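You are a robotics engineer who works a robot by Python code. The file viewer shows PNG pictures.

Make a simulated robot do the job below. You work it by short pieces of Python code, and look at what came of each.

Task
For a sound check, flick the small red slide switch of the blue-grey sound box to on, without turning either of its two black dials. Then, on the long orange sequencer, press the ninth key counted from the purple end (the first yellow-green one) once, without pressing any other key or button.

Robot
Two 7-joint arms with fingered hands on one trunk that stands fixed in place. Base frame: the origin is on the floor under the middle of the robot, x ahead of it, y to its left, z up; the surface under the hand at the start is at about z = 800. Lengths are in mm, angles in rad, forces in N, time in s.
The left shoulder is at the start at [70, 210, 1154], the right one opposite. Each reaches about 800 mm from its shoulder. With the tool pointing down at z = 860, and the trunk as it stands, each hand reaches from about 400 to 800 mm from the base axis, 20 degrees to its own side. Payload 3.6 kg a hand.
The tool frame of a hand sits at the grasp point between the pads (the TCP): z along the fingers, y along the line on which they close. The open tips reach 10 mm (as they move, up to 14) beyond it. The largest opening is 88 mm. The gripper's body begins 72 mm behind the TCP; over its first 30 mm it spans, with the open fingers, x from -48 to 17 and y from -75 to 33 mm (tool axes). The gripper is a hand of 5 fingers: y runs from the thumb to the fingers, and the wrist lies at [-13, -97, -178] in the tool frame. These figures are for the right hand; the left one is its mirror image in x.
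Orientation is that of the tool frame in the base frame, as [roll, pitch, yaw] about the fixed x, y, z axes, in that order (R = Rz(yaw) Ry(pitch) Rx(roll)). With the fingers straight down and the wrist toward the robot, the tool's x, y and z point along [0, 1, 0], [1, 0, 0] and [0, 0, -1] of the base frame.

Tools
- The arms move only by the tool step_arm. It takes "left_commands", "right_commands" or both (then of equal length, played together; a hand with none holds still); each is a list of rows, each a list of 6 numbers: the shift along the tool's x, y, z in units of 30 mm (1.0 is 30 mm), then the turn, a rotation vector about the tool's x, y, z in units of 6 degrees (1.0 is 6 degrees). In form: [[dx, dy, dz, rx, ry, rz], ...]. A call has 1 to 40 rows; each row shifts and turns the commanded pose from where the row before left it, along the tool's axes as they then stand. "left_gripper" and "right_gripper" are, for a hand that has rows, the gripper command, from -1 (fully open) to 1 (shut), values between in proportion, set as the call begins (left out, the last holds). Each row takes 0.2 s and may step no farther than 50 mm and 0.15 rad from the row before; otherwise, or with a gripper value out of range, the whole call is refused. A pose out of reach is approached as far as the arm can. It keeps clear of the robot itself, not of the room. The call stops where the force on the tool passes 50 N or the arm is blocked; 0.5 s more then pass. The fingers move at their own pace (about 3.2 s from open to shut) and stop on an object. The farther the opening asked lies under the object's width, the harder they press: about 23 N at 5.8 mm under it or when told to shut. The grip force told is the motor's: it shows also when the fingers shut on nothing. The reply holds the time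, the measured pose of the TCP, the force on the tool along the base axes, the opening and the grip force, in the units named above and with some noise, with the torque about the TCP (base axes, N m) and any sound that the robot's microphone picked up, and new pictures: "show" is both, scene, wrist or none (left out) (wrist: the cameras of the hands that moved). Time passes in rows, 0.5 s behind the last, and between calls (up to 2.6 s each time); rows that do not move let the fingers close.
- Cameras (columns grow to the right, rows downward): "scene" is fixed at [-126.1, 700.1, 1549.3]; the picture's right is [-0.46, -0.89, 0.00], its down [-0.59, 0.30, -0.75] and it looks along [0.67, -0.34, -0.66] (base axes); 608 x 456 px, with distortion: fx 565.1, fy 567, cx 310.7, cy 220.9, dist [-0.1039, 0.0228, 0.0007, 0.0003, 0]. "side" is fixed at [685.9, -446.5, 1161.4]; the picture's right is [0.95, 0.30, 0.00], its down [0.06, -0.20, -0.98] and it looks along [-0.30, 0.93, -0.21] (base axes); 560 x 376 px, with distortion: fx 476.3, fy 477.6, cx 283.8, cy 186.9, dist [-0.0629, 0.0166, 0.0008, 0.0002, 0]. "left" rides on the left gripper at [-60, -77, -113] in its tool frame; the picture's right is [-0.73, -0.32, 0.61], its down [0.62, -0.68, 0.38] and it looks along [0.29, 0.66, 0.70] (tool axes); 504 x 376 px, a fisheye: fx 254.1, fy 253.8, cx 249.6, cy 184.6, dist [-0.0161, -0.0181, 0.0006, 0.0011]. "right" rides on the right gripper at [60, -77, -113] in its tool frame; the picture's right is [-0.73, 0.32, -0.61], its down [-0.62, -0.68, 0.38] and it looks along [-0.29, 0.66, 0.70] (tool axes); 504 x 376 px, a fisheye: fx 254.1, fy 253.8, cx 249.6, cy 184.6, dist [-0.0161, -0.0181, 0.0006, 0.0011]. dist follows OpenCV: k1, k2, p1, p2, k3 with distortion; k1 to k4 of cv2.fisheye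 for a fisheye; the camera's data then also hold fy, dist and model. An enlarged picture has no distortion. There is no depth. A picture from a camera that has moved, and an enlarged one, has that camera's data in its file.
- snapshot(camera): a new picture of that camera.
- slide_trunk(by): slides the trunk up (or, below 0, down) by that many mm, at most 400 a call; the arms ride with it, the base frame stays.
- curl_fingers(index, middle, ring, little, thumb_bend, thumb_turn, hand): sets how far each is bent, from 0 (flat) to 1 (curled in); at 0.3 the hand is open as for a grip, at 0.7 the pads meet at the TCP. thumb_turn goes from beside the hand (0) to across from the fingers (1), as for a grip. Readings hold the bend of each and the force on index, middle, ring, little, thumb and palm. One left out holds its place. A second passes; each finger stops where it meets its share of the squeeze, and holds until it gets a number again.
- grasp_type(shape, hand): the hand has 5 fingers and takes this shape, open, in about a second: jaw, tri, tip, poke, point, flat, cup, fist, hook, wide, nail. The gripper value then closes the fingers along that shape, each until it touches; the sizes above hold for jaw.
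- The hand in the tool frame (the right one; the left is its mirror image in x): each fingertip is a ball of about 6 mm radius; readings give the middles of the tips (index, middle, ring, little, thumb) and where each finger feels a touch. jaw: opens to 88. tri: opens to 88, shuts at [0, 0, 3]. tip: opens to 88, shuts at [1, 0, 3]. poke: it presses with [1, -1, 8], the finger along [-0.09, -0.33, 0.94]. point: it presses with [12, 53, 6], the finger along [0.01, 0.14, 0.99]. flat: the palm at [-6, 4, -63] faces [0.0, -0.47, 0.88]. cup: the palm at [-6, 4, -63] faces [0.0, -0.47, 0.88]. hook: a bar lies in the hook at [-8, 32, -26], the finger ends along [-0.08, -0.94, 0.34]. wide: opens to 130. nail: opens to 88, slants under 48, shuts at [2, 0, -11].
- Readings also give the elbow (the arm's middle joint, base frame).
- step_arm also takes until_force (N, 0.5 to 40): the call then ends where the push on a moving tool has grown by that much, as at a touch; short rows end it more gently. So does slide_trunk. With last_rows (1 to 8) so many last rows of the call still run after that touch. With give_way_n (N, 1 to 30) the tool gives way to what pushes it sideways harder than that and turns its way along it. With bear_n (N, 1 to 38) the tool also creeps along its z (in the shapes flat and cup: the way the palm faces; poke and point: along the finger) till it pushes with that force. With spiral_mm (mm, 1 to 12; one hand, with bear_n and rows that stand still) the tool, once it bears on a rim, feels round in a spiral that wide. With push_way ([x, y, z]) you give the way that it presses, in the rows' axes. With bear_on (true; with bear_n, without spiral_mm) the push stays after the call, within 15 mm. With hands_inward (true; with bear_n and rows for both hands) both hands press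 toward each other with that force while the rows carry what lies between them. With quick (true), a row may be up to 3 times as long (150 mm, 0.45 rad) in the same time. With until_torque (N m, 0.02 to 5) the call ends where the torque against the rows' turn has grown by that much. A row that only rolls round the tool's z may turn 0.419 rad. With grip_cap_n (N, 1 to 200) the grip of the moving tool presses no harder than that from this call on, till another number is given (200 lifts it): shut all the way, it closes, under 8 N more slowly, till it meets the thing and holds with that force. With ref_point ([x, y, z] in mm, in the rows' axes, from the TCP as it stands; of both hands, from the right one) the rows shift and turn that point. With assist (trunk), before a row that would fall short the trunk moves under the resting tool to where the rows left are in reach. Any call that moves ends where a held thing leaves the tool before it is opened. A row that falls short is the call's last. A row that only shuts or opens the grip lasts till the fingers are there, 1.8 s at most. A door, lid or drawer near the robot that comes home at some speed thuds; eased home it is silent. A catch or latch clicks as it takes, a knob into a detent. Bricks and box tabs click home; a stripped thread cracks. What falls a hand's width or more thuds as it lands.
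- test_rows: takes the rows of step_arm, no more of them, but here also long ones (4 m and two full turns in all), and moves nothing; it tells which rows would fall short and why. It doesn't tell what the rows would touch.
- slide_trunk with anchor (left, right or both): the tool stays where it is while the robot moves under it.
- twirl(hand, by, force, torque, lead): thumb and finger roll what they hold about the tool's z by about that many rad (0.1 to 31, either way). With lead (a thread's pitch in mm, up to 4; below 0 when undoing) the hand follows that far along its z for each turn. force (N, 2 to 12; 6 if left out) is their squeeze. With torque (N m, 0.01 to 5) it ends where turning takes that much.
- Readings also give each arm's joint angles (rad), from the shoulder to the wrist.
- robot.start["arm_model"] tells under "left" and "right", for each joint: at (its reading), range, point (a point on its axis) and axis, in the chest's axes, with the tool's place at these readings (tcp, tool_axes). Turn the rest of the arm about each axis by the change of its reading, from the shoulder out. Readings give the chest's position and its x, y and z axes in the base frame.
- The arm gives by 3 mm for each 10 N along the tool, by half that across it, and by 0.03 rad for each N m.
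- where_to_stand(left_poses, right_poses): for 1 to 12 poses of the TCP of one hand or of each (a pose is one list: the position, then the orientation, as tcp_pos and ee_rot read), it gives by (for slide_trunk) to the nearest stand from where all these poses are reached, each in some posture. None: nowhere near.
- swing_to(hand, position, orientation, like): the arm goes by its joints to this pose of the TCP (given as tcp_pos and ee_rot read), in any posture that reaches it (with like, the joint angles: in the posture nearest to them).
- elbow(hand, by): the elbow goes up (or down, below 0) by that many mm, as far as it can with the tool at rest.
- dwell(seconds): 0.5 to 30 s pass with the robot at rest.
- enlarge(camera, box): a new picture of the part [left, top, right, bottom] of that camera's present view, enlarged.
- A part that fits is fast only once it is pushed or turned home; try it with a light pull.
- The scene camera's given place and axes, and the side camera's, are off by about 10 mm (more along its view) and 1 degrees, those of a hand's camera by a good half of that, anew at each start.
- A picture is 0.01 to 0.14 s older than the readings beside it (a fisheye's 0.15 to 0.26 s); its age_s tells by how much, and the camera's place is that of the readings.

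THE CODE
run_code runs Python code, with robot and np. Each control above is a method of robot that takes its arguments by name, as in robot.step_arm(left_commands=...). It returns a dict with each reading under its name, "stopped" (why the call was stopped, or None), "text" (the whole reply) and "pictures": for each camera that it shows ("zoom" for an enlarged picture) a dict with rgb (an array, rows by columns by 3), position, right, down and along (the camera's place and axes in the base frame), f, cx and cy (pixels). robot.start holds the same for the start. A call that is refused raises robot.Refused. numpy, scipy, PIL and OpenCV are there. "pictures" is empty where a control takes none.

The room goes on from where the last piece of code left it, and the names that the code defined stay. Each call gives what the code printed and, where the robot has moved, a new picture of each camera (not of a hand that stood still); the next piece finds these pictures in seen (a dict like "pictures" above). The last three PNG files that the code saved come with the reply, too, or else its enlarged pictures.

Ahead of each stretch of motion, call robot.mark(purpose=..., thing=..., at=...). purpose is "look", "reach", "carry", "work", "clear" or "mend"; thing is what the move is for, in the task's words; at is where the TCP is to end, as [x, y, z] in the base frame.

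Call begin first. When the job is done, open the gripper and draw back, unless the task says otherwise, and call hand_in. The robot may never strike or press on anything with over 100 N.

Request:
begin()

```text
The code runs in /workdir/runs/start0.
time: 0.0
left_tcp_pos: [362.9, 431.1, 1191.8]
left_ee_rot: [-3.14, 0.0, 1.57]
left_contact_force: [-0.4, 0.5, 1.3]
left_wrist_torque: [0.01, 0.0, 0.0]
left_grip_width: 87.7
left_gripper_force: 0.0
left_shape: jaw
left_bend: [0.3, 0.3, 0.3, 0.3, 0.3, 0.97]
left_finger forces: [0.0, 0.0, 0.1, 0.0, 0.0, 0.0]
left_fingertips: [[-4.8, 48.8, 2.5], [9.5, 49.5, 2.3], [23.0, 50.5, 0.1], [36.3, 48.2, -15.2], [0.5, -50.0, 0.8]]
left_joint angles: [0.813, 2.033, -0.316, 2.002, 1.946, -1.278, 0.26]
left_elbow: [-5.1, 489.9, 1262.6]
right_tcp_pos: [534.6, 28.1, 1112.8]
right_ee_rot: [-3.141, 0.001, 1.573]
right_contact_force: [-0.1, -0.2, -0.2]
right_wrist_torque: [-0.01, 0.01, -0.03]
right_grip_width: 87.5
right_gripper_force: 0.0
right_shape: jaw
right_bend: [0.3, 0.3, 0.3, 0.3, 0.3, 0.97]
right_finger forces: [0.0, 0.0, 0.1, 0.1, 0.0, 0.1]
right_fingertips: [[5.2, 49.8, 2.3], [-8.9, 50.2, 3.2], [-22.8, 49.9, -0.5], [-36.4, 47.9, -15.7], [-0.2, -50.4, 0.9]]
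right_joint angles: [2.039, 0.272, -1.698, 1.648, -1.759, 1.41, -1.74]
right_elbow: [342.9, -265.7, 1284.1]
trunk travel left (down, up): [-689.0, 251.0]
chest position: [3.1, 2.5, 1153.1]
chest axes: [[1.0, 0.0004, -0.002], [-0.0004, 1.0, -0.0015], [0.002, 0.0015, 1.0]]
at 0 s; pictures: scene, right, left, side
```

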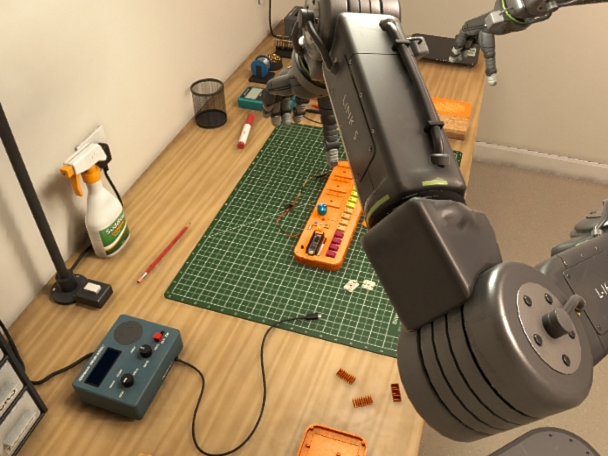

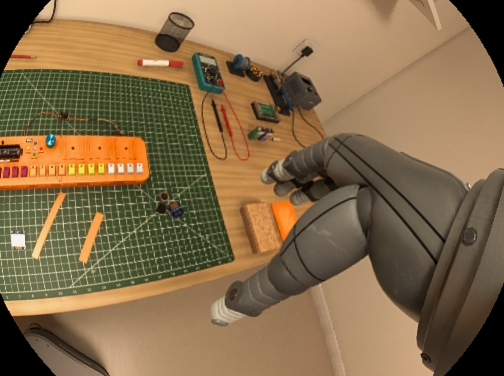

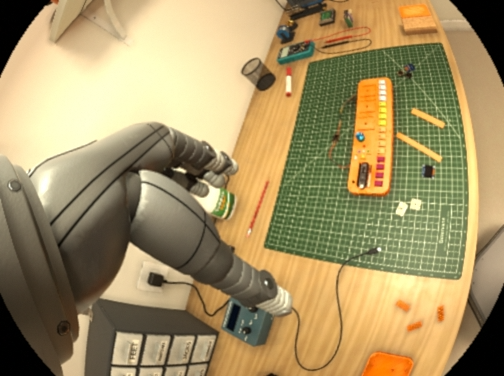

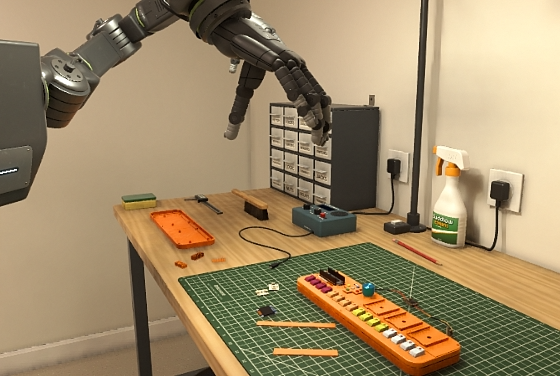

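```python
from PIL import Image
import cv2
print(robot.start.keys())
Z={}
def zoom(cam,box,name):
    r=robot.enlarge(camera=cam,box=box)
    p=r['pictures']['zoom']
    Z[name]=p
    Image.fromarray(p['rgb']).save(name+'.png')
    print(name,{k:(v if k!='rgb' else v.shape) for k,v in p.items()})
    return p
zoom('scene',[70,305,200,425],'s_box')
zoom('side',[280,190,370,245],'d_box')
zoom('left',[210,285,290,355],'l_box')
for c,p in robot.start['pictures'].items():
    print(c,{k:(v if k!='rgb' else v.shape) for k,v in p.items()})
print(robot.start['arm_model'])
```

```text
dict_keys(['stopped', 'text', 'time', 'left_tcp_pos', 'left_ee_rot', 'left_contact_force', 'left_wrist_torque', 'left_grip_width', 'left_gripper_force', 'left_shape', 'left_bend', 'left_finger forces', 'left_fingertips', 'left_joint angles', 'left_elbow', 'right_tcp_pos', 'right_ee_rot', 'right_contact_force', 'right_wrist_torque', 'right_grip_width', 'right_gripper_force', 'right_shape', 'right_bend', 'right_finger forces', 'right_fingertips', 'right_joint angles', 'right_elbow', 'trunk travel left (down, up)', 'chest position', 'chest axes', 'pictures', 'arm_model'])
s_box {'position': array([-126.1,  700.1, 1549.3]), 'right': array([-0.4592, -0.8884,  0.    ]), 'down': array([-0.5869,  0.3033, -0.7507]), 'along': array([ 0.6669, -0.3447, -0.6606]), 'f': 2043.4, 'cx': 954.8, 'cy': -304.9, 'age_s': 0.096, 'rgb': (454, 608, 3)}
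d_box {'position': array([ 685.9, -446.5, 1161.4]), 'right': array([0.9525, 0.3044, 0.    ]), 'down': array([ 0.0646, -0.2023, -0.9772]), 'along': array([-0.2974,  0.9308, -0.2123]), 'f': 2957.4, 'cx': 23.3, 'cy': -2.4, 'age_s': 0.096, 'rgb': (375, 560, 3)}
l_box {'position': array([ 285.2,  373. , 1306.1]), 'right': array([-0.3247, -0.7258, -0.6065]), 'down': array([-0.6807,  0.6245, -0.3829]), 'along': array([ 0.6567,  0.2885, -0.6968]), 'f': 1266.0, 'cx': 249.4, 'cy': -530.4, 'age_s': 0.259, 'rgb': (504, 504, 3)}
scene {'position': array([-126.1,  700.1, 1549.3]), 'right': array([-0.4592, -0.8884,  0.    ]), 'down': array([-0.5869,  0.3033, -0.7507]), 'along': array([ 0.6669, -0.3447, -0.6606]), 'f': 565.1, 'cx': 310.7, 'cy': 220.9, 'fy': 567.0, 'dist': array([-0.1039,  0.0228,  0.0007,  0.0003,  0.    ]), 'model': 'radial', 'age_s': 0.096, 'rgb': (456, 608, 3)}
right {'position': array([ 456.5,   87. , 1225.9]), 'right': array([ 0.3247, -0.7253,  0.6072]), 'down': array([-0.6819, -0.6243, -0.3811]), 'along': array([ 0.6555, -0.2903, -0.6972]), 'f': 254.1, 'cx': 249.6, 'cy': 184.6, 'fy': 253.8, 'dist': array([-0.0161, -0.0181,  0.0006,  0.0011]), 'model': 'fisheye', 'age_s': 0.183, 'rgb': (376, 504, 3)}
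left {'position': array([ 285.2,  373. , 1306.1]), 'right': array([-0.3247, -0.7258, -0.6065]), 'down': array([-0.6807,  0.6245, -0.3829]), 'along': array([ 0.6567,  0.2885, -0.6968]), 'f': 254.1, 'cx': 249.6, 'cy': 184.6, 'fy': 253.8, 'dist': array([-0.0161, -0.0181,  0.0006,  0.0011]), 'model': 'fisheye', 'age_s': 0.259, 'rgb': (376, 504, 3)}
side {'position': array([ 685.9, -446.5, 1161.4]), 'right': array([0.9525, 0.3044, 0.    ]), 'down': array([ 0.0646, -0.2023, -0.9772]), 'along': array([-0.2974,  0.9308, -0.2123]), 'f': 476.3, 'cx': 283.8, 'cy': 186.9, 'fy': 477.6, 'dist': array([-0.0629,  0.0166,  0.0008,  0.0002,  0.    ]), 'model': 'radial', 'age_s': 0.096, 'rgb': (376, 560, 3)}
{'left': {'at': [0.81385, 2.03313, -0.31538, 2.00154, 1.94691, -1.27776, 0.26023], 'range': [[-1.15192, 2.96706], [-0.40143, 2.56563], [-2.56563, 2.56563], [0.03491, 2.51327], [-2.86234, 2.86234], [-1.41372, 1.41372], [-3.00197, 3.00197]], 'point': [[67.7, 140.6, 0.5], [67.7, 208.5, 0.6], [37.8, 290.9, 28.9], [-7.1, 487.0, 109.4], [79.6, 489.1, 154.2], [260.1, 439.9, 219.2], [293.3, 440.0, 175.4]], 'axis': [[0.0, -1.0, -0.0015], [0.6853, -0.0011, 0.7282], [0.3248, -0.8945, -0.3071], [0.4071, 0.4253, -0.8083], [-0.9113, 0.2485, -0.3282], [-0.2065, -0.9657, -0.1577], [-0.6042, -0.0009, 0.7968]], 'slides': [False, False, False, False, False, False, False], 'tcp': [357.5, 427.6, 41.7], 'tool_axes': [[0.0016, 1.0, 0.0023], [1.0, -0.0016, 0.003], [0.003, 0.0023, -1.0]]}, 'right': {'at': [2.03837, 0.27157, -1.69786, 1.64794, -1.75859, 1.41092, -1.7394], 'range': [[-1.15192, 2.96706], [-0.40143, 2.56563], [-2.56563, 2.56563], [0.03491, 2.51327], [-2.86234, 2.86234], [-1.41372, 1.41372], [-3.00197, 3.00197]], 'point': [[67.7, -144.1, 0.1], [67.7, -212.1, 0.0], [146.8, -236.8, 40.0], [339.8, -266.7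, 133.8], [386.6, -181.7, 144.2], [431.7, 11.1, 139.3], [464.9, 11.2, 95.5]], 'axis': [[0.0, -1.0, -0.0015], [0.4526, 0.0014, -0.8917], [0.8591, -0.2689, 0.4356], [-0.4186, 0.1206, 0.9001], [0.2275, 0.9735, -0.0247], [-0.7856, 0.1685, -0.5953], [0.6042, 0.002, -0.7968]], 'slides': [False, False, False, False, False, False, False], 'tcp': [529.1, 24.2, -38.2], 'tool_axes': [[-0.0006, 1.0, 0.0021], [1.0, 0.0006, 0.003], [0.003, 0.0021, -1.0]]}}
at 0 s; pictures: s_box.png, d_box.png, l_box.png
```

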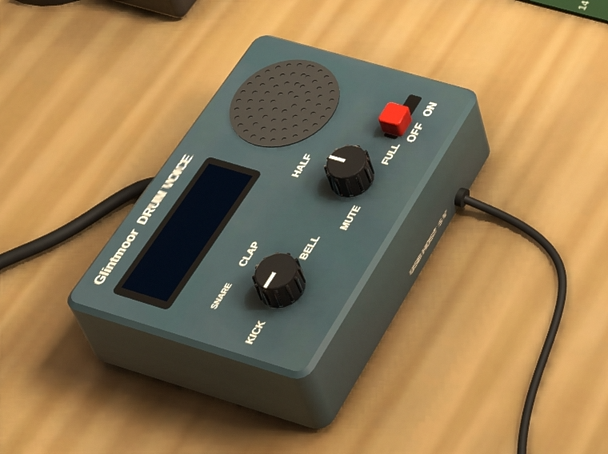

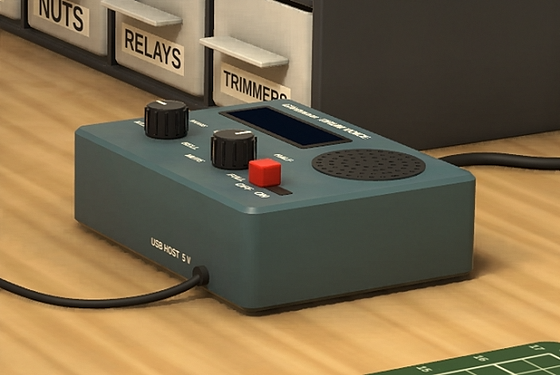

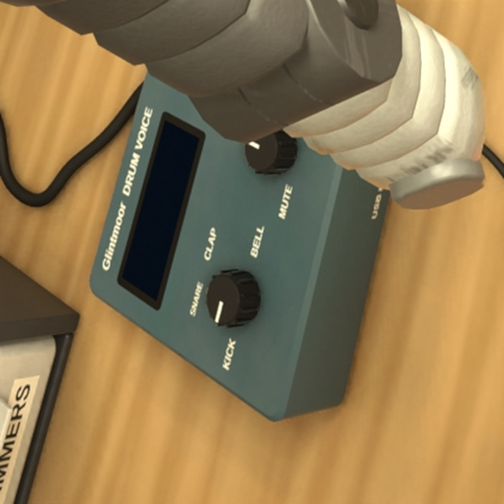

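```python
zoom('scene',[280,170,380,280],'s_seq')
zoom('side',[290,260,470,376],'d_seq')
zoom('left',[325,70,425,200],'l_seq')
```

```text
s_seq {'position': array([-126.1,  700.1, 1549.3]), 'right': array([-0.4592, -0.8884,  0.    ]), 'down': array([-0.5869,  0.3033, -0.7507]), 'along': array([ 0.6669, -0.3447, -0.6606]), 'f': 2336.7, 'cx': 223.8, 'cy': 210.1, 'age_s': 0.096, 'rgb': (454, 608, 3)}
d_seq {'position': array([ 685.9, -446.5, 1161.4]), 'right': array([0.9525, 0.3044, 0.    ]), 'down': array([ 0.0646, -0.2023, -0.9772]), 'along': array([-0.2974,  0.9308, -0.2123]), 'f': 1455.0, 'cx': -19.0, 'cy': -216.9, 'age_s': 0.096, 'rgb': (375, 560, 3)}
l_seq {'position': array([ 285.2,  373. , 1306.1]), 'right': array([-0.3247, -0.7258, -0.6065]), 'down': array([-0.6807,  0.6245, -0.3829]), 'along': array([ 0.6567,  0.2885, -0.6968]), 'f': 734.3, 'cx': -204.8, 'cy': 449.6, 'age_s': 0.259, 'rgb': (504, 504, 3)}
at 0 s; pictures: s_seq.png, d_seq.png, l_seq.png
```

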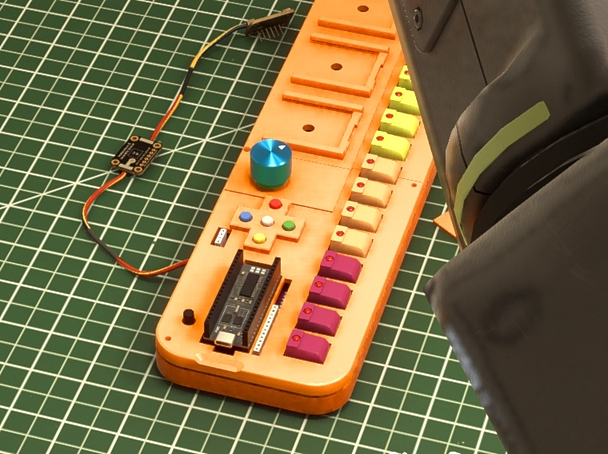

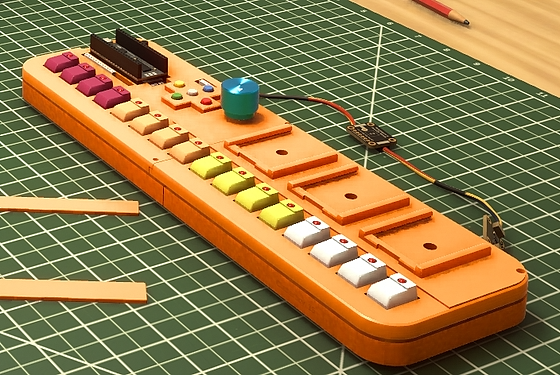

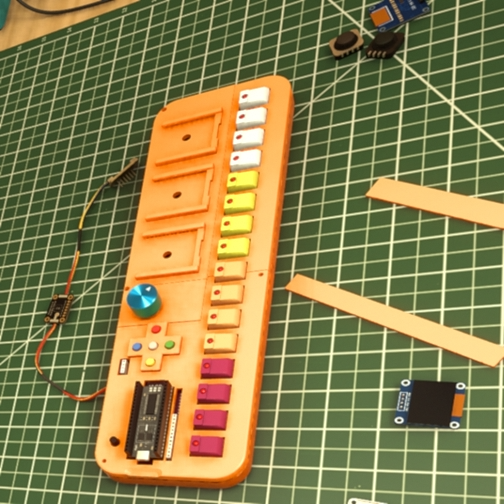

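```python
zoom('right',[0,125,160,200],'r_seq')
zoom('scene',[135,318,185,362],'s_sw')
zoom('side',[305,203,345,228],'d_sw')
```

```text
r_seq {'position': array([ 456.5,   87. , 1225.9]), 'right': array([ 0.3247, -0.7253,  0.6072]), 'down': array([-0.6819, -0.6243, -0.3811]), 'along': array([ 0.6555, -0.2903, -0.6972]), 'f': 381.2, 'cx': 644.7, 'cy': 309.8, 'age_s': 0.183, 'rgb': (504, 504, 3)}
s_sw {'position': array([-126.1,  700.1, 1549.3]), 'right': array([-0.4592, -0.8884,  0.    ]), 'down': array([-0.5869,  0.3033, -0.7507]), 'along': array([ 0.6669, -0.3447, -0.6606]), 'f': 5656.9, 'cx': 1832.5, 'cy': -976.4, 'age_s': 0.096, 'rgb': (454, 608, 3)}
d_sw {'position': array([ 685.9, -446.5, 1161.4]), 'right': array([0.9525, 0.3044, 0.    ]), 'down': array([ 0.0646, -0.2023, -0.9772]), 'along': array([-0.2974,  0.9308, -0.2123]), 'f': 6649.6, 'cx': -295.9, 'cy': -211.1, 'age_s': 0.096, 'rgb': (375, 560, 3)}
at 0 s; pictures: r_seq.png, s_sw.png, d_sw.png
```

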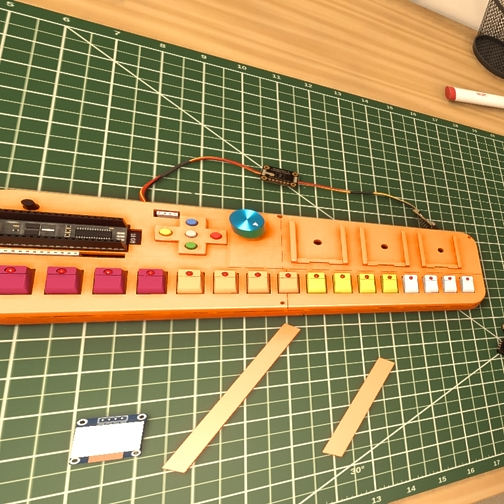

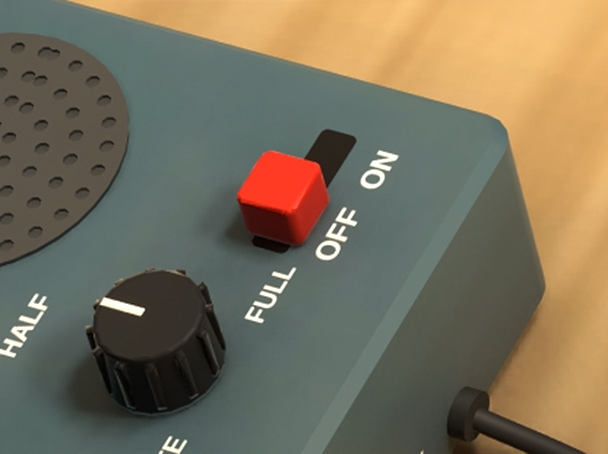

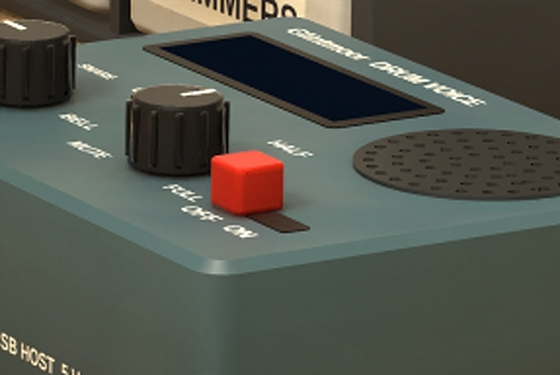

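```python
def ray(p,uv):
    d=np.array(p['right'])*(uv[0]-p['cx'])/p['f']+np.array(p['down'])*(uv[1]-p['cy'])/p['f']+np.array(p['along'])
    return np.array(p['position']),d/np.linalg.norm(d)
def tri(obs):
    A=np.zeros((3,3));b=np.zeros(3);rs=[]
    for n,uv in obs:
        o,d=ray(Z[n],uv);M=np.eye(3)-np.outer(d,d);A+=M;b+=M@o;rs.append((o,M))
    X=np.linalg.solve(A,b)
    return X.round(1),[round(np.linalg.norm(M@(X-o)),1) for o,M in rs]
def onz(n,uv,z):
    o,d=ray(Z[n],uv);return (o+d*(z-o[2])/d[2]).round(1)
print('switch top',tri([('s_sw',(279,181)),('d_sw',(247,158))]))
print('dial2 top',tri([('s_sw',(147,314)),('d_sw',(177,95))]))
print('dial1 top',tri([('s_box',(277,274)),('d_box',(166,106)),('l_box',(226,299))]))
print('key9 led',tri([('s_seq',(379,139)),('d_seq',(220,160)),('l_seq',(223,246)),('r_seq',(317,276))]))
print('key1 led',tri([('s_seq',(296,339)),('d_seq',(71,57)),('l_seq',(196,444)),('r_seq',(10,270))]))
print('key16 led',tri([('d_seq',(402,280)),('l_seq',(245,96)),('r_seq',(466,279))]))
print('blue knob',tri([('s_seq',(271,153)),('d_seq',(240,86)),('l_seq',(142,298)),('r_seq',(247,220))]))
print('box corner near ON',tri([('s_box',(473,94)),('d_box',(247,211))]))
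print('box corner kick',tri([('s_box',(305,374)),('d_box',(77,127)),('l_box',(275,416))]))
print('box corner spk',tri([('s_box',(260,37)),('d_box',(472,175))]))
print('box corner disp',tri([('s_box',(70,298)),('d_box',(285,97)),('l_box',(92,286))]))
```

```text
switch top (array([438.6, 664.5, 853.6]), [np.float64(8.4), np.float64(8.4)])
dial2 top (array([420.3, 688.2, 857.8]), [np.float64(8.7), np.float64(8.7)])
dial1 top (array([385.7, 721.5, 854.9]), [np.float64(9.2), np.float64(9.7), np.float64(6.5)])
key9 led (array([606.5, 222.9, 829.4]), [np.float64(12.6), np.float64(10.4), np.float64(9.0), np.float64(6.4)])
key1 led (array([504. , 325.3, 828.6]), [np.float64(12.0), np.float64(9.5), np.float64(7.7), np.float64(4.7)])
key16 led (array([690.7, 129.4, 835. ]), [np.float64(6.2), np.float64(10.4), np.float64(4.2)])
blue knob (array([607.1, 283.1, 842.3]), [np.float64(11.6), np.float64(9.8), np.float64(7.5), np.float64(6.1)])
box corner near ON (array([440.4, 630.9, 843.3]), [np.float64(9.3), np.float64(9.3)])
box corner kick (array([346.7, 723.1, 842.3]), [np.float64(9.1), np.float64(10.2), np.float64(6.1)])
box corner spk (array([514. , 705. , 843.9]), [np.float64(7.9), np.float64(7.9)])
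box corner disp (array([419.5, 796.1, 843.6]), [np.float64(9.6), np.float64(9.3), np.float64(6.6)])
at 0 s; pictures: none, as the robot has not moved
```

```python
zoom('side',[200,40,350,160],'d_hand')
zoom('scene',[250,70,360,180],'s_lhand')
zoom('scene',[435,10,525,100],'s_rhand')
```

```text
d_hand {'position': array([ 685.9, -446.5, 1161.4]), 'right': array([0.9525, 0.3044, 0.    ]), 'down': array([ 0.0646, -0.2023, -0.9772]), 'along': array([-0.2974,  0.9308, -0.2123]), 'f': 1477.9, 'cx': 307.6, 'cy': 458.5, 'age_s': 0.096, 'rgb': (375, 560, 3)}
s_lhand {'position': array([-126.1,  700.1, 1549.3]), 'right': array([-0.4592, -0.8884,  0.    ]), 'down': array([-0.5869,  0.3033, -0.7507]), 'along': array([ 0.6669, -0.3447, -0.6606]), 'f': 2314.6, 'cx': 327.6, 'cy': 621.6, 'age_s': 0.096, 'rgb': (454, 608, 3)}
s_rhand {'position': array([-126.1,  700.1, 1549.3]), 'right': array([-0.4592, -0.8884,  0.    ]), 'down': array([-0.5869,  0.3033, -0.7507]), 'along': array([ 0.6669, -0.3447, -0.6606]), 'f': 2703.2, 'cx': -524.4, 'cy': 1036.5, 'age_s': 0.096, 'rgb': (454, 608, 3)}
at 0 s; pictures: d_hand.png, s_lhand.png, s_rhand.png
```

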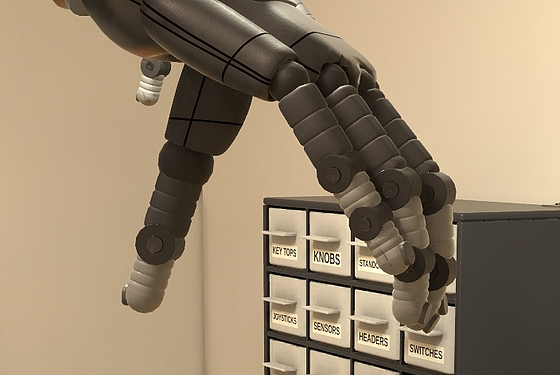

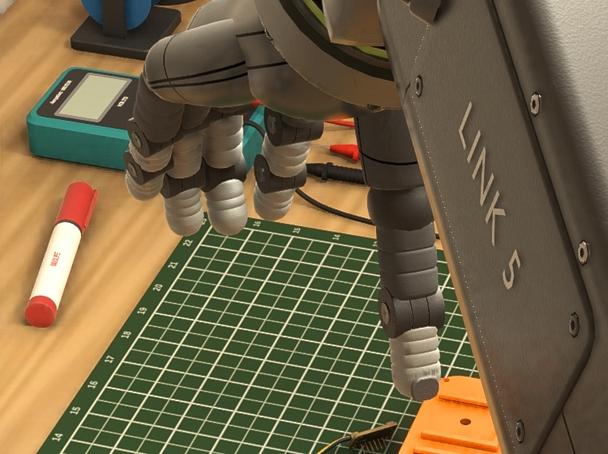

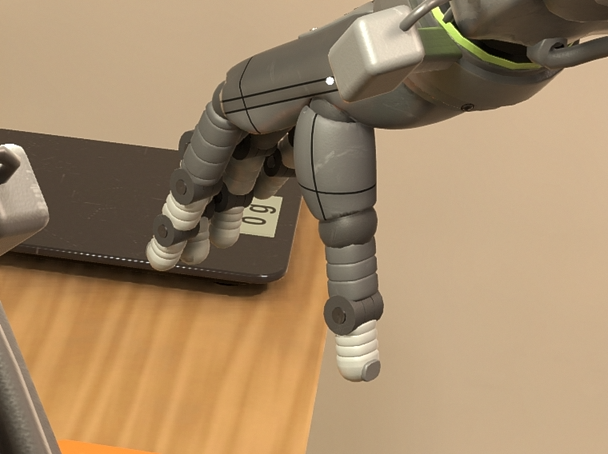

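```python
zoom('left',[160,125,260,210],'l_fing')
zoom('right',[250,130,350,215],'r_fing')
zoom('side',[295,105,345,150],'d_tips')
```

```text
l_fing {'position': array([ 285.2,  373. , 1306.1]), 'right': array([-0.3247, -0.7258, -0.6065]), 'down': array([-0.6807,  0.6245, -0.3829]), 'along': array([ 0.6567,  0.2885, -0.6968]), 'f': 1203.4, 'cx': 453.3, 'cy': 339.6, 'age_s': 0.259, 'rgb': (504, 504, 3)}
r_fing {'position': array([ 456.5,   87. , 1225.9]), 'right': array([ 0.3247, -0.7253,  0.6072]), 'down': array([-0.6819, -0.6243, -0.3811]), 'along': array([ 0.6555, -0.2903, -0.6972]), 'f': 1186.8, 'cx': -2.1, 'cy': 313.9, 'age_s': 0.183, 'rgb': (504, 504, 3)}
d_tips {'position': array([ 685.9, -446.5, 1161.4]), 'right': array([0.9525, 0.3044, 0.    ]), 'down': array([ 0.0646, -0.2023, -0.9772]), 'along': array([-0.2974,  0.9308, -0.2123]), 'f': 3961.9, 'cx': -22.1, 'cy': 681.8, 'age_s': 0.096, 'rgb': (375, 560, 3)}
at 0 s; pictures: l_fing.png, r_fing.png, d_tips.png
```

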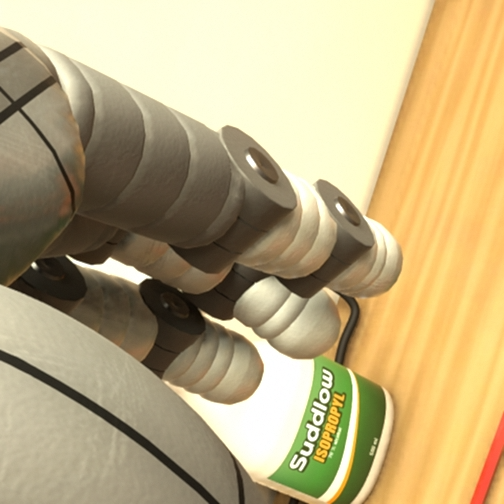

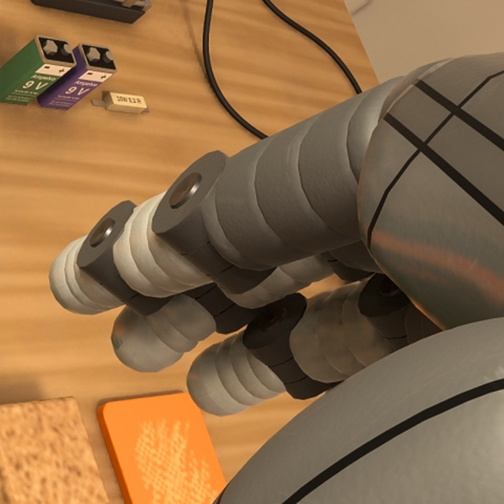

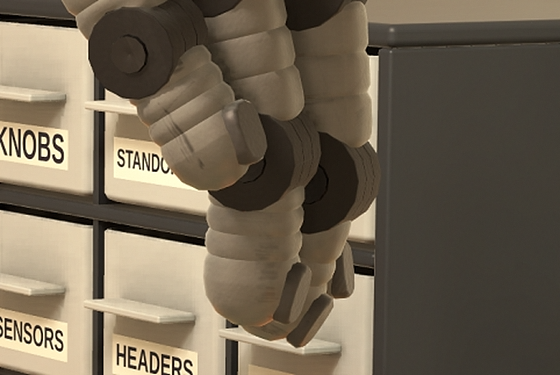

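```python
zoom('scene',[328,188,372,228],'s_key')
zoom('side',[335,292,395,336],'d_key')
zoom('right',[40,150,100,186],'r_key')
```

```text
s_key {'position': array([-126.1,  700.1, 1549.3]), 'right': array([-0.4592, -0.8884,  0.    ]), 'down': array([-0.5869,  0.3033, -0.7507]), 'along': array([ 0.6669, -0.3447, -0.6606]), 'f': 6426.0, 'cx': -143.5, 'cy': 373.6, 'age_s': 0.096, 'rgb': (454, 608, 3)}
d_key {'position': array([ 685.9, -446.5, 1161.4]), 'right': array([0.9525, 0.3044, 0.    ]), 'down': array([ 0.0646, -0.2023, -0.9772]), 'along': array([-0.2974,  0.9308, -0.2123]), 'f': 3991.6, 'cx': -405.1, 'cy': -881.5, 'age_s': 0.096, 'rgb': (375, 560, 3)}
r_key {'position': array([ 456.5,   87. , 1225.9]), 'right': array([ 0.3247, -0.7253,  0.6072]), 'down': array([-0.6819, -0.6243, -0.3811]), 'along': array([ 0.6555, -0.2903, -0.6972]), 'f': 1102.7, 'cx': 1247.8, 'cy': 350.7, 'age_s': 0.183, 'rgb': (504, 504, 3)}
at 0 s; pictures: s_key.png, d_key.png, r_key.png
```

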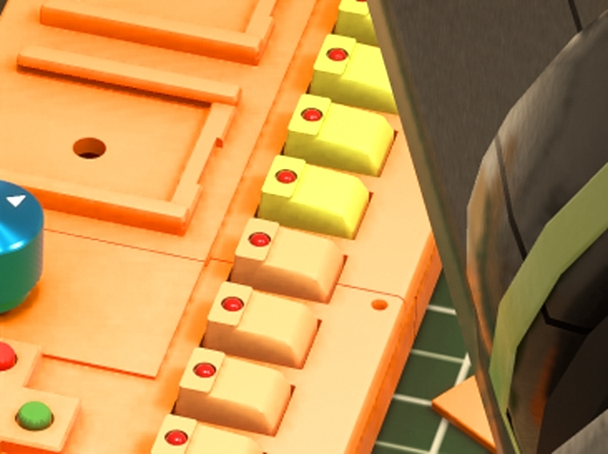

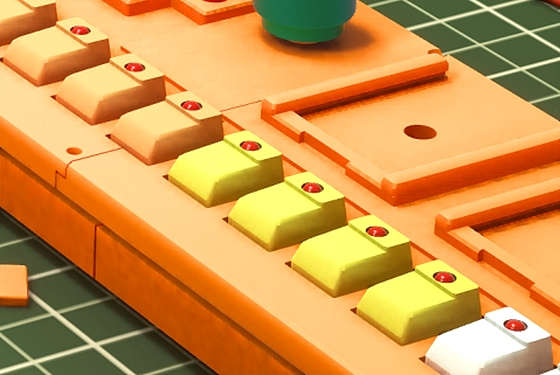

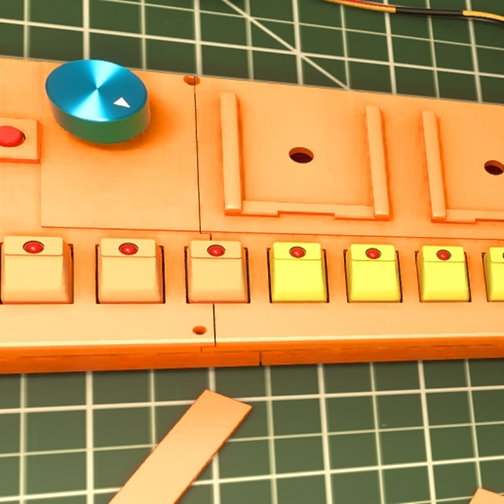

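```python
zoom('left',[360,100,405,145],'l_key')
zoom('left',[250,275,305,325],'l_thumb')
zoom('right',[200,285,255,335],'r_thumb')
```

```text
l_key {'position': array([ 285.2,  373. , 1306.1]), 'right': array([-0.3247, -0.7258, -0.6065]), 'down': array([-0.6807,  0.6245, -0.3829]), 'along': array([ 0.6567,  0.2885, -0.6968]), 'f': 1822.4, 'cx': -858.2, 'cy': 777.1, 'age_s': 0.259, 'rgb': (504, 504, 3)}
l_thumb {'position': array([ 285.2,  373. , 1306.1]), 'right': array([-0.3247, -0.7258, -0.6065]), 'down': array([-0.6807,  0.6245, -0.3829]), 'along': array([ 0.6567,  0.2885, -0.6968]), 'f': 1880.1, 'cx': 14.8, 'cy': -696.8, 'age_s': 0.259, 'rgb': (504, 504, 3)}
r_thumb {'position': array([ 456.5,   87. , 1225.9]), 'right': array([ 0.3247, -0.7253,  0.6072]), 'down': array([-0.6819, -0.6243, -0.3811]), 'along': array([ 0.6555, -0.2903, -0.6972]), 'f': 1847.2, 'cx': 439.6, 'cy': -774.8, 'age_s': 0.183, 'rgb': (504, 504, 3)}
at 0 s; pictures: l_key.png, l_thumb.png, r_thumb.png
```

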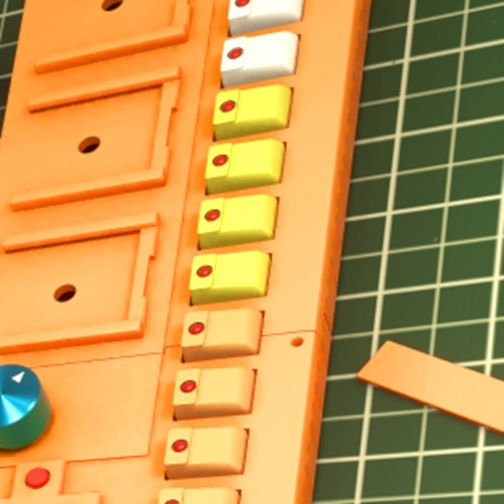

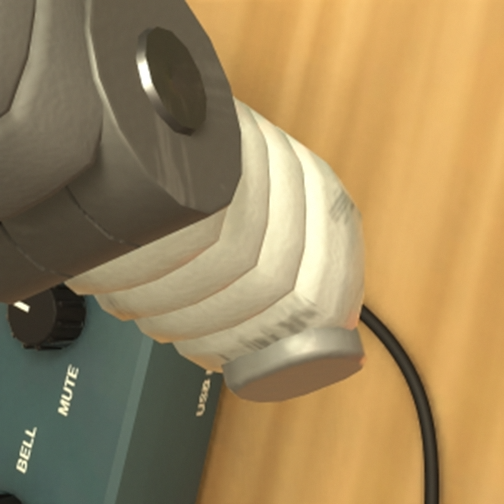

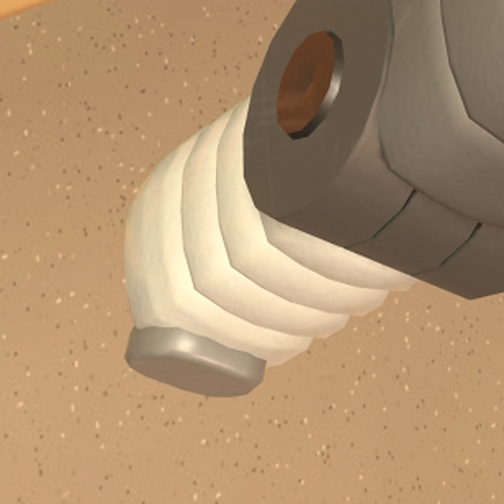

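```python
from scipy.spatial.transform import Rotation as Rot
from scipy.optimize import least_squares
S=robot.start
def Rm(rpy): return Rot.from_euler('xyz',rpy).as_matrix()
def tips(r,h): return np.array(r[h+'_tcp_pos'])+np.array(r[h+'_fingertips'])@Rm(r[h+'_ee_rot']).T
LT=tips(S,'left');RT=tips(S,'right')
camof=lambda n:{'s':0,'d':1,'l':2,'r':3}[n[0]]
OBS={
'sw':[('s_sw',(279,181)),('d_sw',(247,158))],
'dial2':[('s_sw',(147,314)),('d_sw',(177,95)),('l_thumb',(33,317))],
'dial1':[('s_box',(277,274)),('d_box',(166,106)),('l_box',(222,299))],
'k9':[('s_key',(286,177)),('d_key',(250,146)),('l_key',(205,271)),('r_key',(297,252))],
'k8':[('s_key',(260,240)),('d_key',(191,105)),('l_key',(197,328)),('r_key',(216,250))],
'k7':[('s_key',(232,304)),('d_key',(134,67)),('l_key',(188,386)),('r_key',(128,249))],
'k6':[('s_key',(205,370)),('d_key',(80,30)),('l_key',(180,445)),('r_key',(33,247))],
'k10':[('s_key',(312,115)),('d_key',(312,188)),('l_key',(213,215)),('r_key',(373,253))],
'k11':[('s_key',(337,55)),('d_key',(377,231)),('l_key',(220,160)),('r_key',(443,255))],
'k1':[('s_seq',(296,339)),('d_seq',(71,57)),('l_seq',(196,444)),('r_seq',(10,270))],
'k16':[('d_seq',(402,280)),('l_seq',(245,96)),('r_seq',(466,279))],
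'hole1':[('s_key',(89,148)),('d_key',(420,132)),('l_key',(65,293)),('r_key',(301,155))],
'hole3':[('s_seq',(363,8)),('d_seq',(430,246)),('l_seq',(187,137)),('r_seq',(440,250))],
'screw':[('s_key',(379,304)),('d_key',(74,151)),('l_key',(297,342)),('r_key',(199,330))],
'blue':[('s_seq',(271,153)),('d_seq',(240,85)),('l_seq',(142,298)),('r_key',(97,89))],
'cON':[('s_box',(473,94)),('d_box',(247,211))],
'cKICK':[('s_box',(305,374)),('d_box',(77,127)),('l_box',(275,416))],
'cSPK':[('s_box',(260,37)),('d_box',(472,175))],
'cDISP':[('s_box',(70,298)),('d_box',(285,97)),('l_box',(92,286))],
}
KNOWN=[('d_hand',(146,296),RT[4]),('d_hand',(148,96),LT[4]),('d_tips',(203,146),RT[3]),('d_tips',(250,287),RT[2]),
('s_lhand',(416,377),LT[4]),('s_lhand',(272,203),LT[0]),('s_lhand',(227,215),LT[1]),('s_lhand',(184,217),LT[2]),('s_lhand',(143,185),LT[3]),
('s_rhand',(357,361),RT[4]),('s_rhand',(163,254),RT[0]),('s_rhand',(194,250),RT[1]),('s_rhand',(225,233),RT[2]),
('l_fing',(365,260),LT[0]),('l_fing',(301,320),LT[1]),('l_fing',(226,367),LT[2]),
('r_fing',(86,277),RT[0]),('r_fing',(148,337),RT[1]),('r_fing',(222,380),RT[2])]
def campose(n,C):
    p=Z[n];c=C[camof(n)]
    R=np.array([p['right'],p['down'],p['along']]).T
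    return np.array(p['position'])+R@c[:3],R@Rot.from_rotvec(c[3:]).as_matrix()
def proj(n,X,C):
    o,R=campose(n,C);q=(np.array(X)-o)@R;p=Z[n]
    return np.array([p['cx']+p['f']*q[0]/q[2],p['cy']+p['f']*q[1]/q[2]]),q[2]
def res_mm(n,uv,X,C):
    o,R=campose(n,C);p=Z[n];q=(np.array(X)-o)@R
    d=np.array([(uv[0]-p['cx'])/p['f'],(uv[1]-p['cy'])/p['f'],1]);d/=np.linalg.norm(d)
    return q-d*(q@d)
def BA(verbose=True):
    global C,P
    names=list(OBS)
    x0=np.concatenate([np.zeros(24)]+[tri(OBS[k])[0] for k in names])
    sg=np.array([[7,7,12,.012,.012,.012]]*2+[[3.5,3.5,5,.007,.007,.007]]*2)
    def f(x):
        C=x[:24].reshape(4,6);X=x[24:].reshape(-1,3);r=[(C/sg).ravel()]
        for k,Xk in zip(names,X):
            for n,uv in OBS[k]: r.append(res_mm(n,uv,Xk,C)/(1.2 if k[0]=='c' else 0.4))
        for n,uv,Xk in KNOWN: r.append(res_mm(n,uv,Xk,C)/0.9)
        return np.concatenate(r)
    s=least_squares(f,x0,loss='soft_l1',f_scale=2,x_scale='jac')
    C=s.x[:24].reshape(4,6);P=dict(zip(names,s.x[24:].reshape(-1,3)))
    cov=np.linalg.inv(s.jac.T@s.jac);sd=np.sqrt(np.diag(cov))[24:].reshape(-1,3)
    np.set_printoptions(suppress=True,precision=3)
    print(C)
    for k,e in zip(names,sd): print(k,P[k].round(1),'sd',e.round(1),[float(np.linalg.norm(res_mm(n,uv,P[k],C)).round(1)) for n,uv in OBS[k]])
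    if verbose:
        for n,uv,Xk in KNOWN: print(n,res_mm(n,uv,Xk,C).round(1))
BA()
```

```text
[[12.551 -8.611 -4.544 -0.008  0.001 -0.004]
 [ 8.549 -4.576  2.176 -0.     0.     0.009]
 [ 4.608  2.685  0.108 -0.004 -0.003  0.013]
 [-4.492 -2.525 -3.638  0.009  0.006 -0.002]]
sw [442.  655.9 854.3] sd [1.7 1.7 2. ] [0.0, 0.0]
dial2 [423.3 680.  858.3] sd [1.6 1.8 2. ] [0.6, 0.3, 0.8]
dial1 [385.6 717.8 857.6] sd [1.7 1.9 2.1] [0.6, 0.2, 0.7]
k9 [603.  222.7 832.2] sd [1.5 1.  1.7] [0.1, 0.1, 0.1, 0.1]
k8 [590.3 235.4 832.4] sd [1.5 1.  1.7] [0.1, 0.1, 0.1, 0.1]
k7 [577.6 248.  832.4] sd [1.5 0.9 1.7] [0.1, 0.2, 0.2, 0.1]
k6 [564.9 260.6 832.5] sd [1.5 0.9 1.7] [0.1, 0.1, 0.2, 0.1]
k10 [615.8 210.  832.2] sd [1.5 1.  1.7] [0.1, 0.1, 0.0, 0.2]
k11 [628.4 197.4 832.2] sd [1.6 1.  1.7] [0.1, 0.1, 0.2, 0.1]
k1 [501.4 324.3 831.7] sd [1.4 0.9 1.7] [0.2, 0.5, 0.3, 0.3]
k16 [691.5 134.4 832.2] sd [1.8 1.1 1.9] [0.4, 0.3, 0.6]
hole1 [630.6 246.8 827.4] sd [1.6 1.  1.8] [0.0, 0.2, 0.1, 0.1]
hole3 [702.7 174.7 827.6] sd [1.8 1.1 1.9] [0.2, 0.1, 0.2, 0.2]
screw [571.2 222.2 826.9] sd [1.5 1.  1.7] [0.1, 0.1, 0.1, 0.1]
blue [604.2 282.2 845. ] sd [1.5 1.  1.7] [0.2, 0.3, 1.1, 0.5]
cON [443.6 622.1 844.4] sd [1.9 2.  2.2] [0.7, 0.7]
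cKICK [346.4 719.1 845.3] sd [1.9 2.2 2.3] [0.7, 0.3, 0.8]
cSPK [517.4 696.5 843.9] sd [2.1 2.3 2.4] [0.2, 0.2]
cDISP [419.7 792.4 845.3] sd [2.  2.6 2.5] [0.7, 0.4, 1.0]
d_hand [-1.3  0.3 -0.1]
d_hand [ 0.4 -0.1  0. ]
d_tips [0.6 0.9 0.1]
d_tips [ 0.4 -1.1 -0.1]
s_lhand [-0.1 -0.3 -0. ]
s_lhand [0.  0.2 0. ]
s_lhand [ 0.3 -0.5 -0.1]
s_lhand [ 0.3 -0.2 -0. ]
s_lhand [0.4 0.2 0.1]
s_rhand [0.6 1.  0. ]
s_rhand [-0.1  0.   0. ]
s_rhand [-0.7 -0.7 -0. ]
s_rhand [-0.3 -0.5 -0.1]
l_fing [0.1 0.6 0. ]
l_fing [-0.4  0.2 -0. ]
l_fing [0.3 0.  0.1]
r_fing [0.  0.1 0. ]
r_fing [-0.4 -0.3  0.1]
r_fing [-0.2  0.2  0. ]
at 0 s; pictures: none, as the robot has not moved
```

```python
def cray(n,uv):
    o,R=campose(n,C);p=Z[n]
    d=R@np.array([(uv[0]-p['cx'])/p['f'],(uv[1]-p['cy'])/p['f'],1]);return o,d/np.linalg.norm(d)
def cz(n,uv,z):
    o,d=cray(n,uv);return o+d*(z-o[2])/d[2]
def ctri(obs):
    A=np.zeros((3,3));b=np.zeros(3);rs=[]
    for n,uv in obs:
        o,d=cray(n,uv);M=np.eye(3)-np.outer(d,d);A+=M;b+=M@o;rs.append((o,M))
    X=np.linalg.solve(A,b)
    return X,[float(round(np.linalg.norm(M@(X-o)),1)) for o,M in rs]
u=P['cON']-P['cKICK']+P['cSPK']-P['cDISP'];u[2]=0;u/=np.linalg.norm(u);v=np.array([-u[1],u[0],0]);ez=np.array([0,0,1.])
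print('u',u,'v',v)
B=np.array([u,v,ez]).T
loc=lambda X:((X-P['sw'])@B).round(1)
zt=P['sw'][2]
for uv in [(237,200),(294,215),(321,165),(266,150)]: print('sw top corner',loc(cz('s_sw',uv,zt)))
for nm,o in {'slot end a':[('s_sw',(356,136)),('d_sw',(277,233))],'slot end b':[('s_sw',(323,128)),('d_sw',(311,228))],'ON':[('s_sw',(379,170)),('d_sw',(241,231))],'OFF':[('s_sw',(336,235)),('d_sw',(201,213))],'HALF':[('s_sw',(24,325)),('d_sw',(290,149))]}.items():
    X,e=ctri(o);print(nm,loc(X),X.round(1),e)
for uv in [(252,245),(284,254)]: print('slot start',loc(cz('s_sw',uv,845.3)))
for uv in [(92,318),(203,308),(160,269),(135,360)]: print('dial rim',loc(cz('s_sw',uv,P['dial2'][2])))
_,dist=proj('d_sw',P['dial2'],C);print('dial width',(230-125)*dist/Z['d_sw']['f'])
ku=P['k16']-P['k1'];ku[2]=0;ku/=np.linalg.norm(ku);kv=np.array([-ku[1],ku[0],0]);KB=np.array([ku,kv,ez]).T
print('ku',ku)
kl=lambda X:((X-P['k9'])@KB).round(1)
for uv in [(273,242),(320,243),(272,259),(322,260),(272,292),(324,292)]: print('key',kl(cz('r_key',uv,831.5)))
for nm,o in {'front top near':[('s_key',(352,176)),('d_key',(215,177))],'front bottom':[('s_key',(369,194)),('d_key',(208,207))],'back top':[('s_key',(277,156)),('d_key',(281,153))]}.items():
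    X,e=ctri(o);print(nm,kl(X),X.round(1),e)
zoom('scene',[0,190,200,456],'s_env')
zoom('side',[250,80,480,260],'d_env')
zoom('left',[70,170,300,376],'l_env')
```

```text
u [ 0.711 -0.704  0.   ] v [0.704 0.711 0.   ]
sw top corner [-5.   4.4  0. ]
sw top corner [-4.9 -5.2 -0. ]
sw top corner [ 4.6 -4.6  0. ]
sw top corner [4.6 4.8 0. ]
slot end a [16.  -3.2 -8.6] [451.2 642.4 845.7] [0.7, 0.7]
slot end b [16.3  3.1 -8.9] [455.8 646.6 845.5] [0.2, 0.2]
ON [12.  -8.7 -9. ] [444.5 641.3 845.4] [0.1, 0.1]
OFF [-1.  -8.5 -8.9] [435.3 650.5 845.5] [0.1, 0.1]
HALF [-29.7  28.2  -9.1] [440.8 696.8 845.2] [0.2, 0.2]
slot start [-6.3  3.  -9. ]
slot start [-6.3 -2.5 -9. ]
dial rim [-32.7  12.    3.9]
dial rim [-26.2  -2.7   3.9]
dial rim [-22.    6.9   3.9]
dial rim [-37.3   2.2   3.9]
dial width 18.773471217996754
ku [ 0.707 -0.707  0.   ]
key [-5.3  3.6 -0.7]
key [ 5.5  3.7 -0.7]
key [-5.7 -2.1 -0.7]
key [ 5.7 -2.1 -0.7]
key [ -6.1 -12.9  -0.7]
key [  5.7 -12.9  -0.7]
front top near [  4.8 -11.   -1. ] [598.6 211.6 831.2] [0.3, 0.3]
front bottom [  6.4 -13.7  -5.5] [597.8 208.5 826.7] [0.0, 0.0]
back top [4.9 3.  0.1] [608.6 221.3 832.3] [0.0, 0.0]
s_env {'position': array([-126.1,  700.1, 1549.3]), 'right': array([-0.459, -0.888,  0.   ]), 'down': array([-0.587,  0.303, -0.751]), 'along': array([ 0.667, -0.345, -0.661]), 'f': 924.1, 'cx': 544.5, 'cy': 52.2, 'age_s': 0.096, 'rgb': (454, 608, 3)}
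d_env {'position': array([ 685.9, -446.5, 1161.4]), 'right': array([0.953, 0.304, 0.   ]), 'down': array([ 0.065, -0.202, -0.977]), 'along': array([-0.297,  0.931, -0.212]), 'f': 983.2, 'cx': 109.6, 'cy': 223.3, 'age_s': 0.096, 'rgb': (375, 560, 3)}
l_env {'position': array([ 285.2,  373. , 1306.1]), 'right': array([-0.325, -0.726, -0.607]), 'down': array([-0.681,  0.625, -0.383]), 'along': array([ 0.657,  0.288, -0.697]), 'f': 329.8, 'cx': 418.5, 'cy': 40.2, 'age_s': 0.259, 'rgb': (504, 504, 3)}
at 0 s; pictures: s_env.png, d_env.png, l_env.png
```

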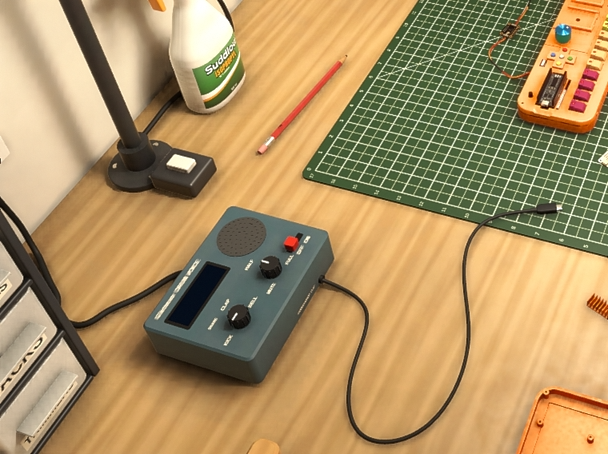

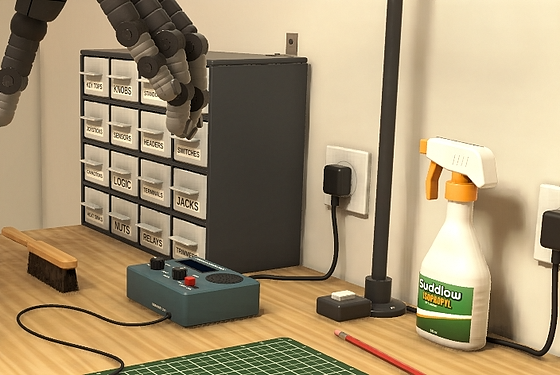

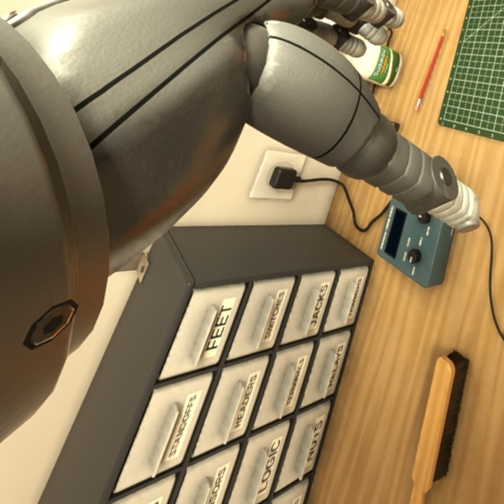

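```python
def rows_from(poses):
    rows=[]
    for (p0,R0),(p1,R1) in zip(poses[:-1],poses[1:]):
        d=R0.T@(p1-p0)/30.;w=Rot.from_matrix(R0.T@R1).as_rotvec()/np.radians(6)
        rows.append([float(x) for x in np.r_[d,w]])
    return rows
def line(p0,R0,p1,R1,n,ease=True):
    w=Rot.from_matrix(R0.T@R1).as_rotvec();out=[]
    for i in range(n+1):
        s=i/n
        if ease: s=s*s*(3-2*s)
        out.append((p0+(p1-p0)*s,R0@Rot.from_rotvec(w*s).as_matrix()))
    return out
R0=Rm([np.pi,0,np.pi/2])
pL=np.array(S['left_tcp_pos']);RL=Rm(S['left_ee_rot'])
g=P['sw']-13*u-4*v
key=P['k9']-7*kv
for yaw in [0,10,20,30,45]:
  for tilt in [0,10]:
    R=Rot.from_euler('z',yaw,degrees=True).as_matrix()@R0@Rot.from_euler('x',-tilt,degrees=True).as_matrix()
    poses=[(pL,RL),(g+[0,0,40],R),(g,R),(g+12*u,R),(g+12*u+[0,0,60],R),(key+[0,0,60],R),(key,R)]
    r=robot.test_rows(left_commands=rows_from(poses))
    print(yaw,tilt,R[:,2].round(2),r['text'])
for nm,o in {'cab front bottom':[('s_env',(98,371)),('l_env',(374,262))],'cab front top':[('d_env',(208,61)),('l_env',(190,287))],'lamp base':[('s_env',(135,150)),('d_env',(378,278))],'lamp sw':[('s_env',(181,161)),('d_env',(343,293))]}.items():
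    print(nm,ctri(o))
```

```text
0 0 [ 0. -0. -1.] every row is in reach
left fingertips at the last pose, as now bent (base frame): [[646.0, 212.0, 832.0], [647.0, 226.0, 831.0], [647.0, 240.0, 834.0], [645.0, 253.0, 850.0], [547.0, 217.0, 833.0]]
0 10 [ 0.17 -0.   -0.98] every row is in reach
left fingertips at the last pose, as now bent (base frame): [[645.0, 212.0, 840.0], [646.0, 226.0, 840.0], [646.0, 240.0, 843.0], [641.0, 253.0, 858.0], [548.0, 217.0, 824.0]]
10 0 [ 0.  0. -1.] every row is in reach
left fingertips at the last pose, as now bent (base frame): [[646.0, 220.0, 832.0], [644.0, 234.0, 831.0], [642.0, 248.0, 834.0], [638.0, 260.0, 850.0], [547.0, 208.0, 833.0]]
10 10 [ 0.17  0.03 -0.98] every row is in reach
left fingertips at the last pose, as now bent (base frame): [[645.0, 220.0, 840.0], [644.0, 234.0, 840.0], [641.0, 248.0, 843.0], [634.0, 260.0, 858.0], [548.0, 208.0, 824.0]]
20 0 [ 0.  0. -1.] every row is in reach
left fingertips at the last pose, as now bent (base frame): [[644.0, 229.0, 832.0], [640.0, 242.0, 831.0], [636.0, 255.0, 834.0], [629.0, 267.0, 850.0], [550.0, 200.0, 833.0]]
20 10 [ 0.16  0.06 -0.98] every row is in reach
left fingertips at the last pose, as now bent (base frame): [[644.0, 229.0, 840.0], [640.0, 242.0, 840.0], [635.0, 255.0, 843.0], [626.0, 266.0, 858.0], [550.0, 200.0, 824.0]]
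30 0 [ 0.  0. -1.] every row is in reach
left fingertips at the last pose, as now bent (base frame): [[642.0, 237.0, 832.0], [635.0, 249.0, 831.0], [628.0, 262.0, 834.0], [620.0, 272.0, 850.0], [553.0, 192.0, 833.0]]
30 10 [ 0.15  0.09 -0.98] every row is in reach
left fingertips at the last pose, as now bent (base frame): [[641.0, 236.0, 840.0], [635.0, 249.0, 840.0], [628.0, 261.0, 843.0], [617.0, 270.0, 858.0], [554.0, 192.0, 824.0]]
45 0 [ 0.  0. -1.] every row is in reach
left fingertips at the last pose, as now bent (base frame): [[635.0, 248.0, 832.0], [626.0, 258.0, 831.0], [616.0, 268.0, 834.0], [605.0, 276.0, 850.0], [561.0, 181.0, 833.0]]
45 10 [ 0.12  0.12 -0.98] every row is in reach
left fingertips at the last pose, as now bent (base frame): [[634.0, 247.0, 840.0], [625.0, 258.0, 840.0], [615.0, 268.0, 843.0], [603.0, 274.0, 858.0], [562.0, 182.0, 824.0]]
cab front bottom (array([423.207, 843.31 , 802.827]), [0.7, 0.7])
cab front top (array([ 421.738,  839.824, 1098.163]), [0.1, 0.1])
lamp base (array([649.978, 768.866, 837.087]), [3.8, 3.8])
lamp sw (array([614.384, 728.329, 829.518]), [0.4, 0.4])
at 0 s; pictures: scene, side
```

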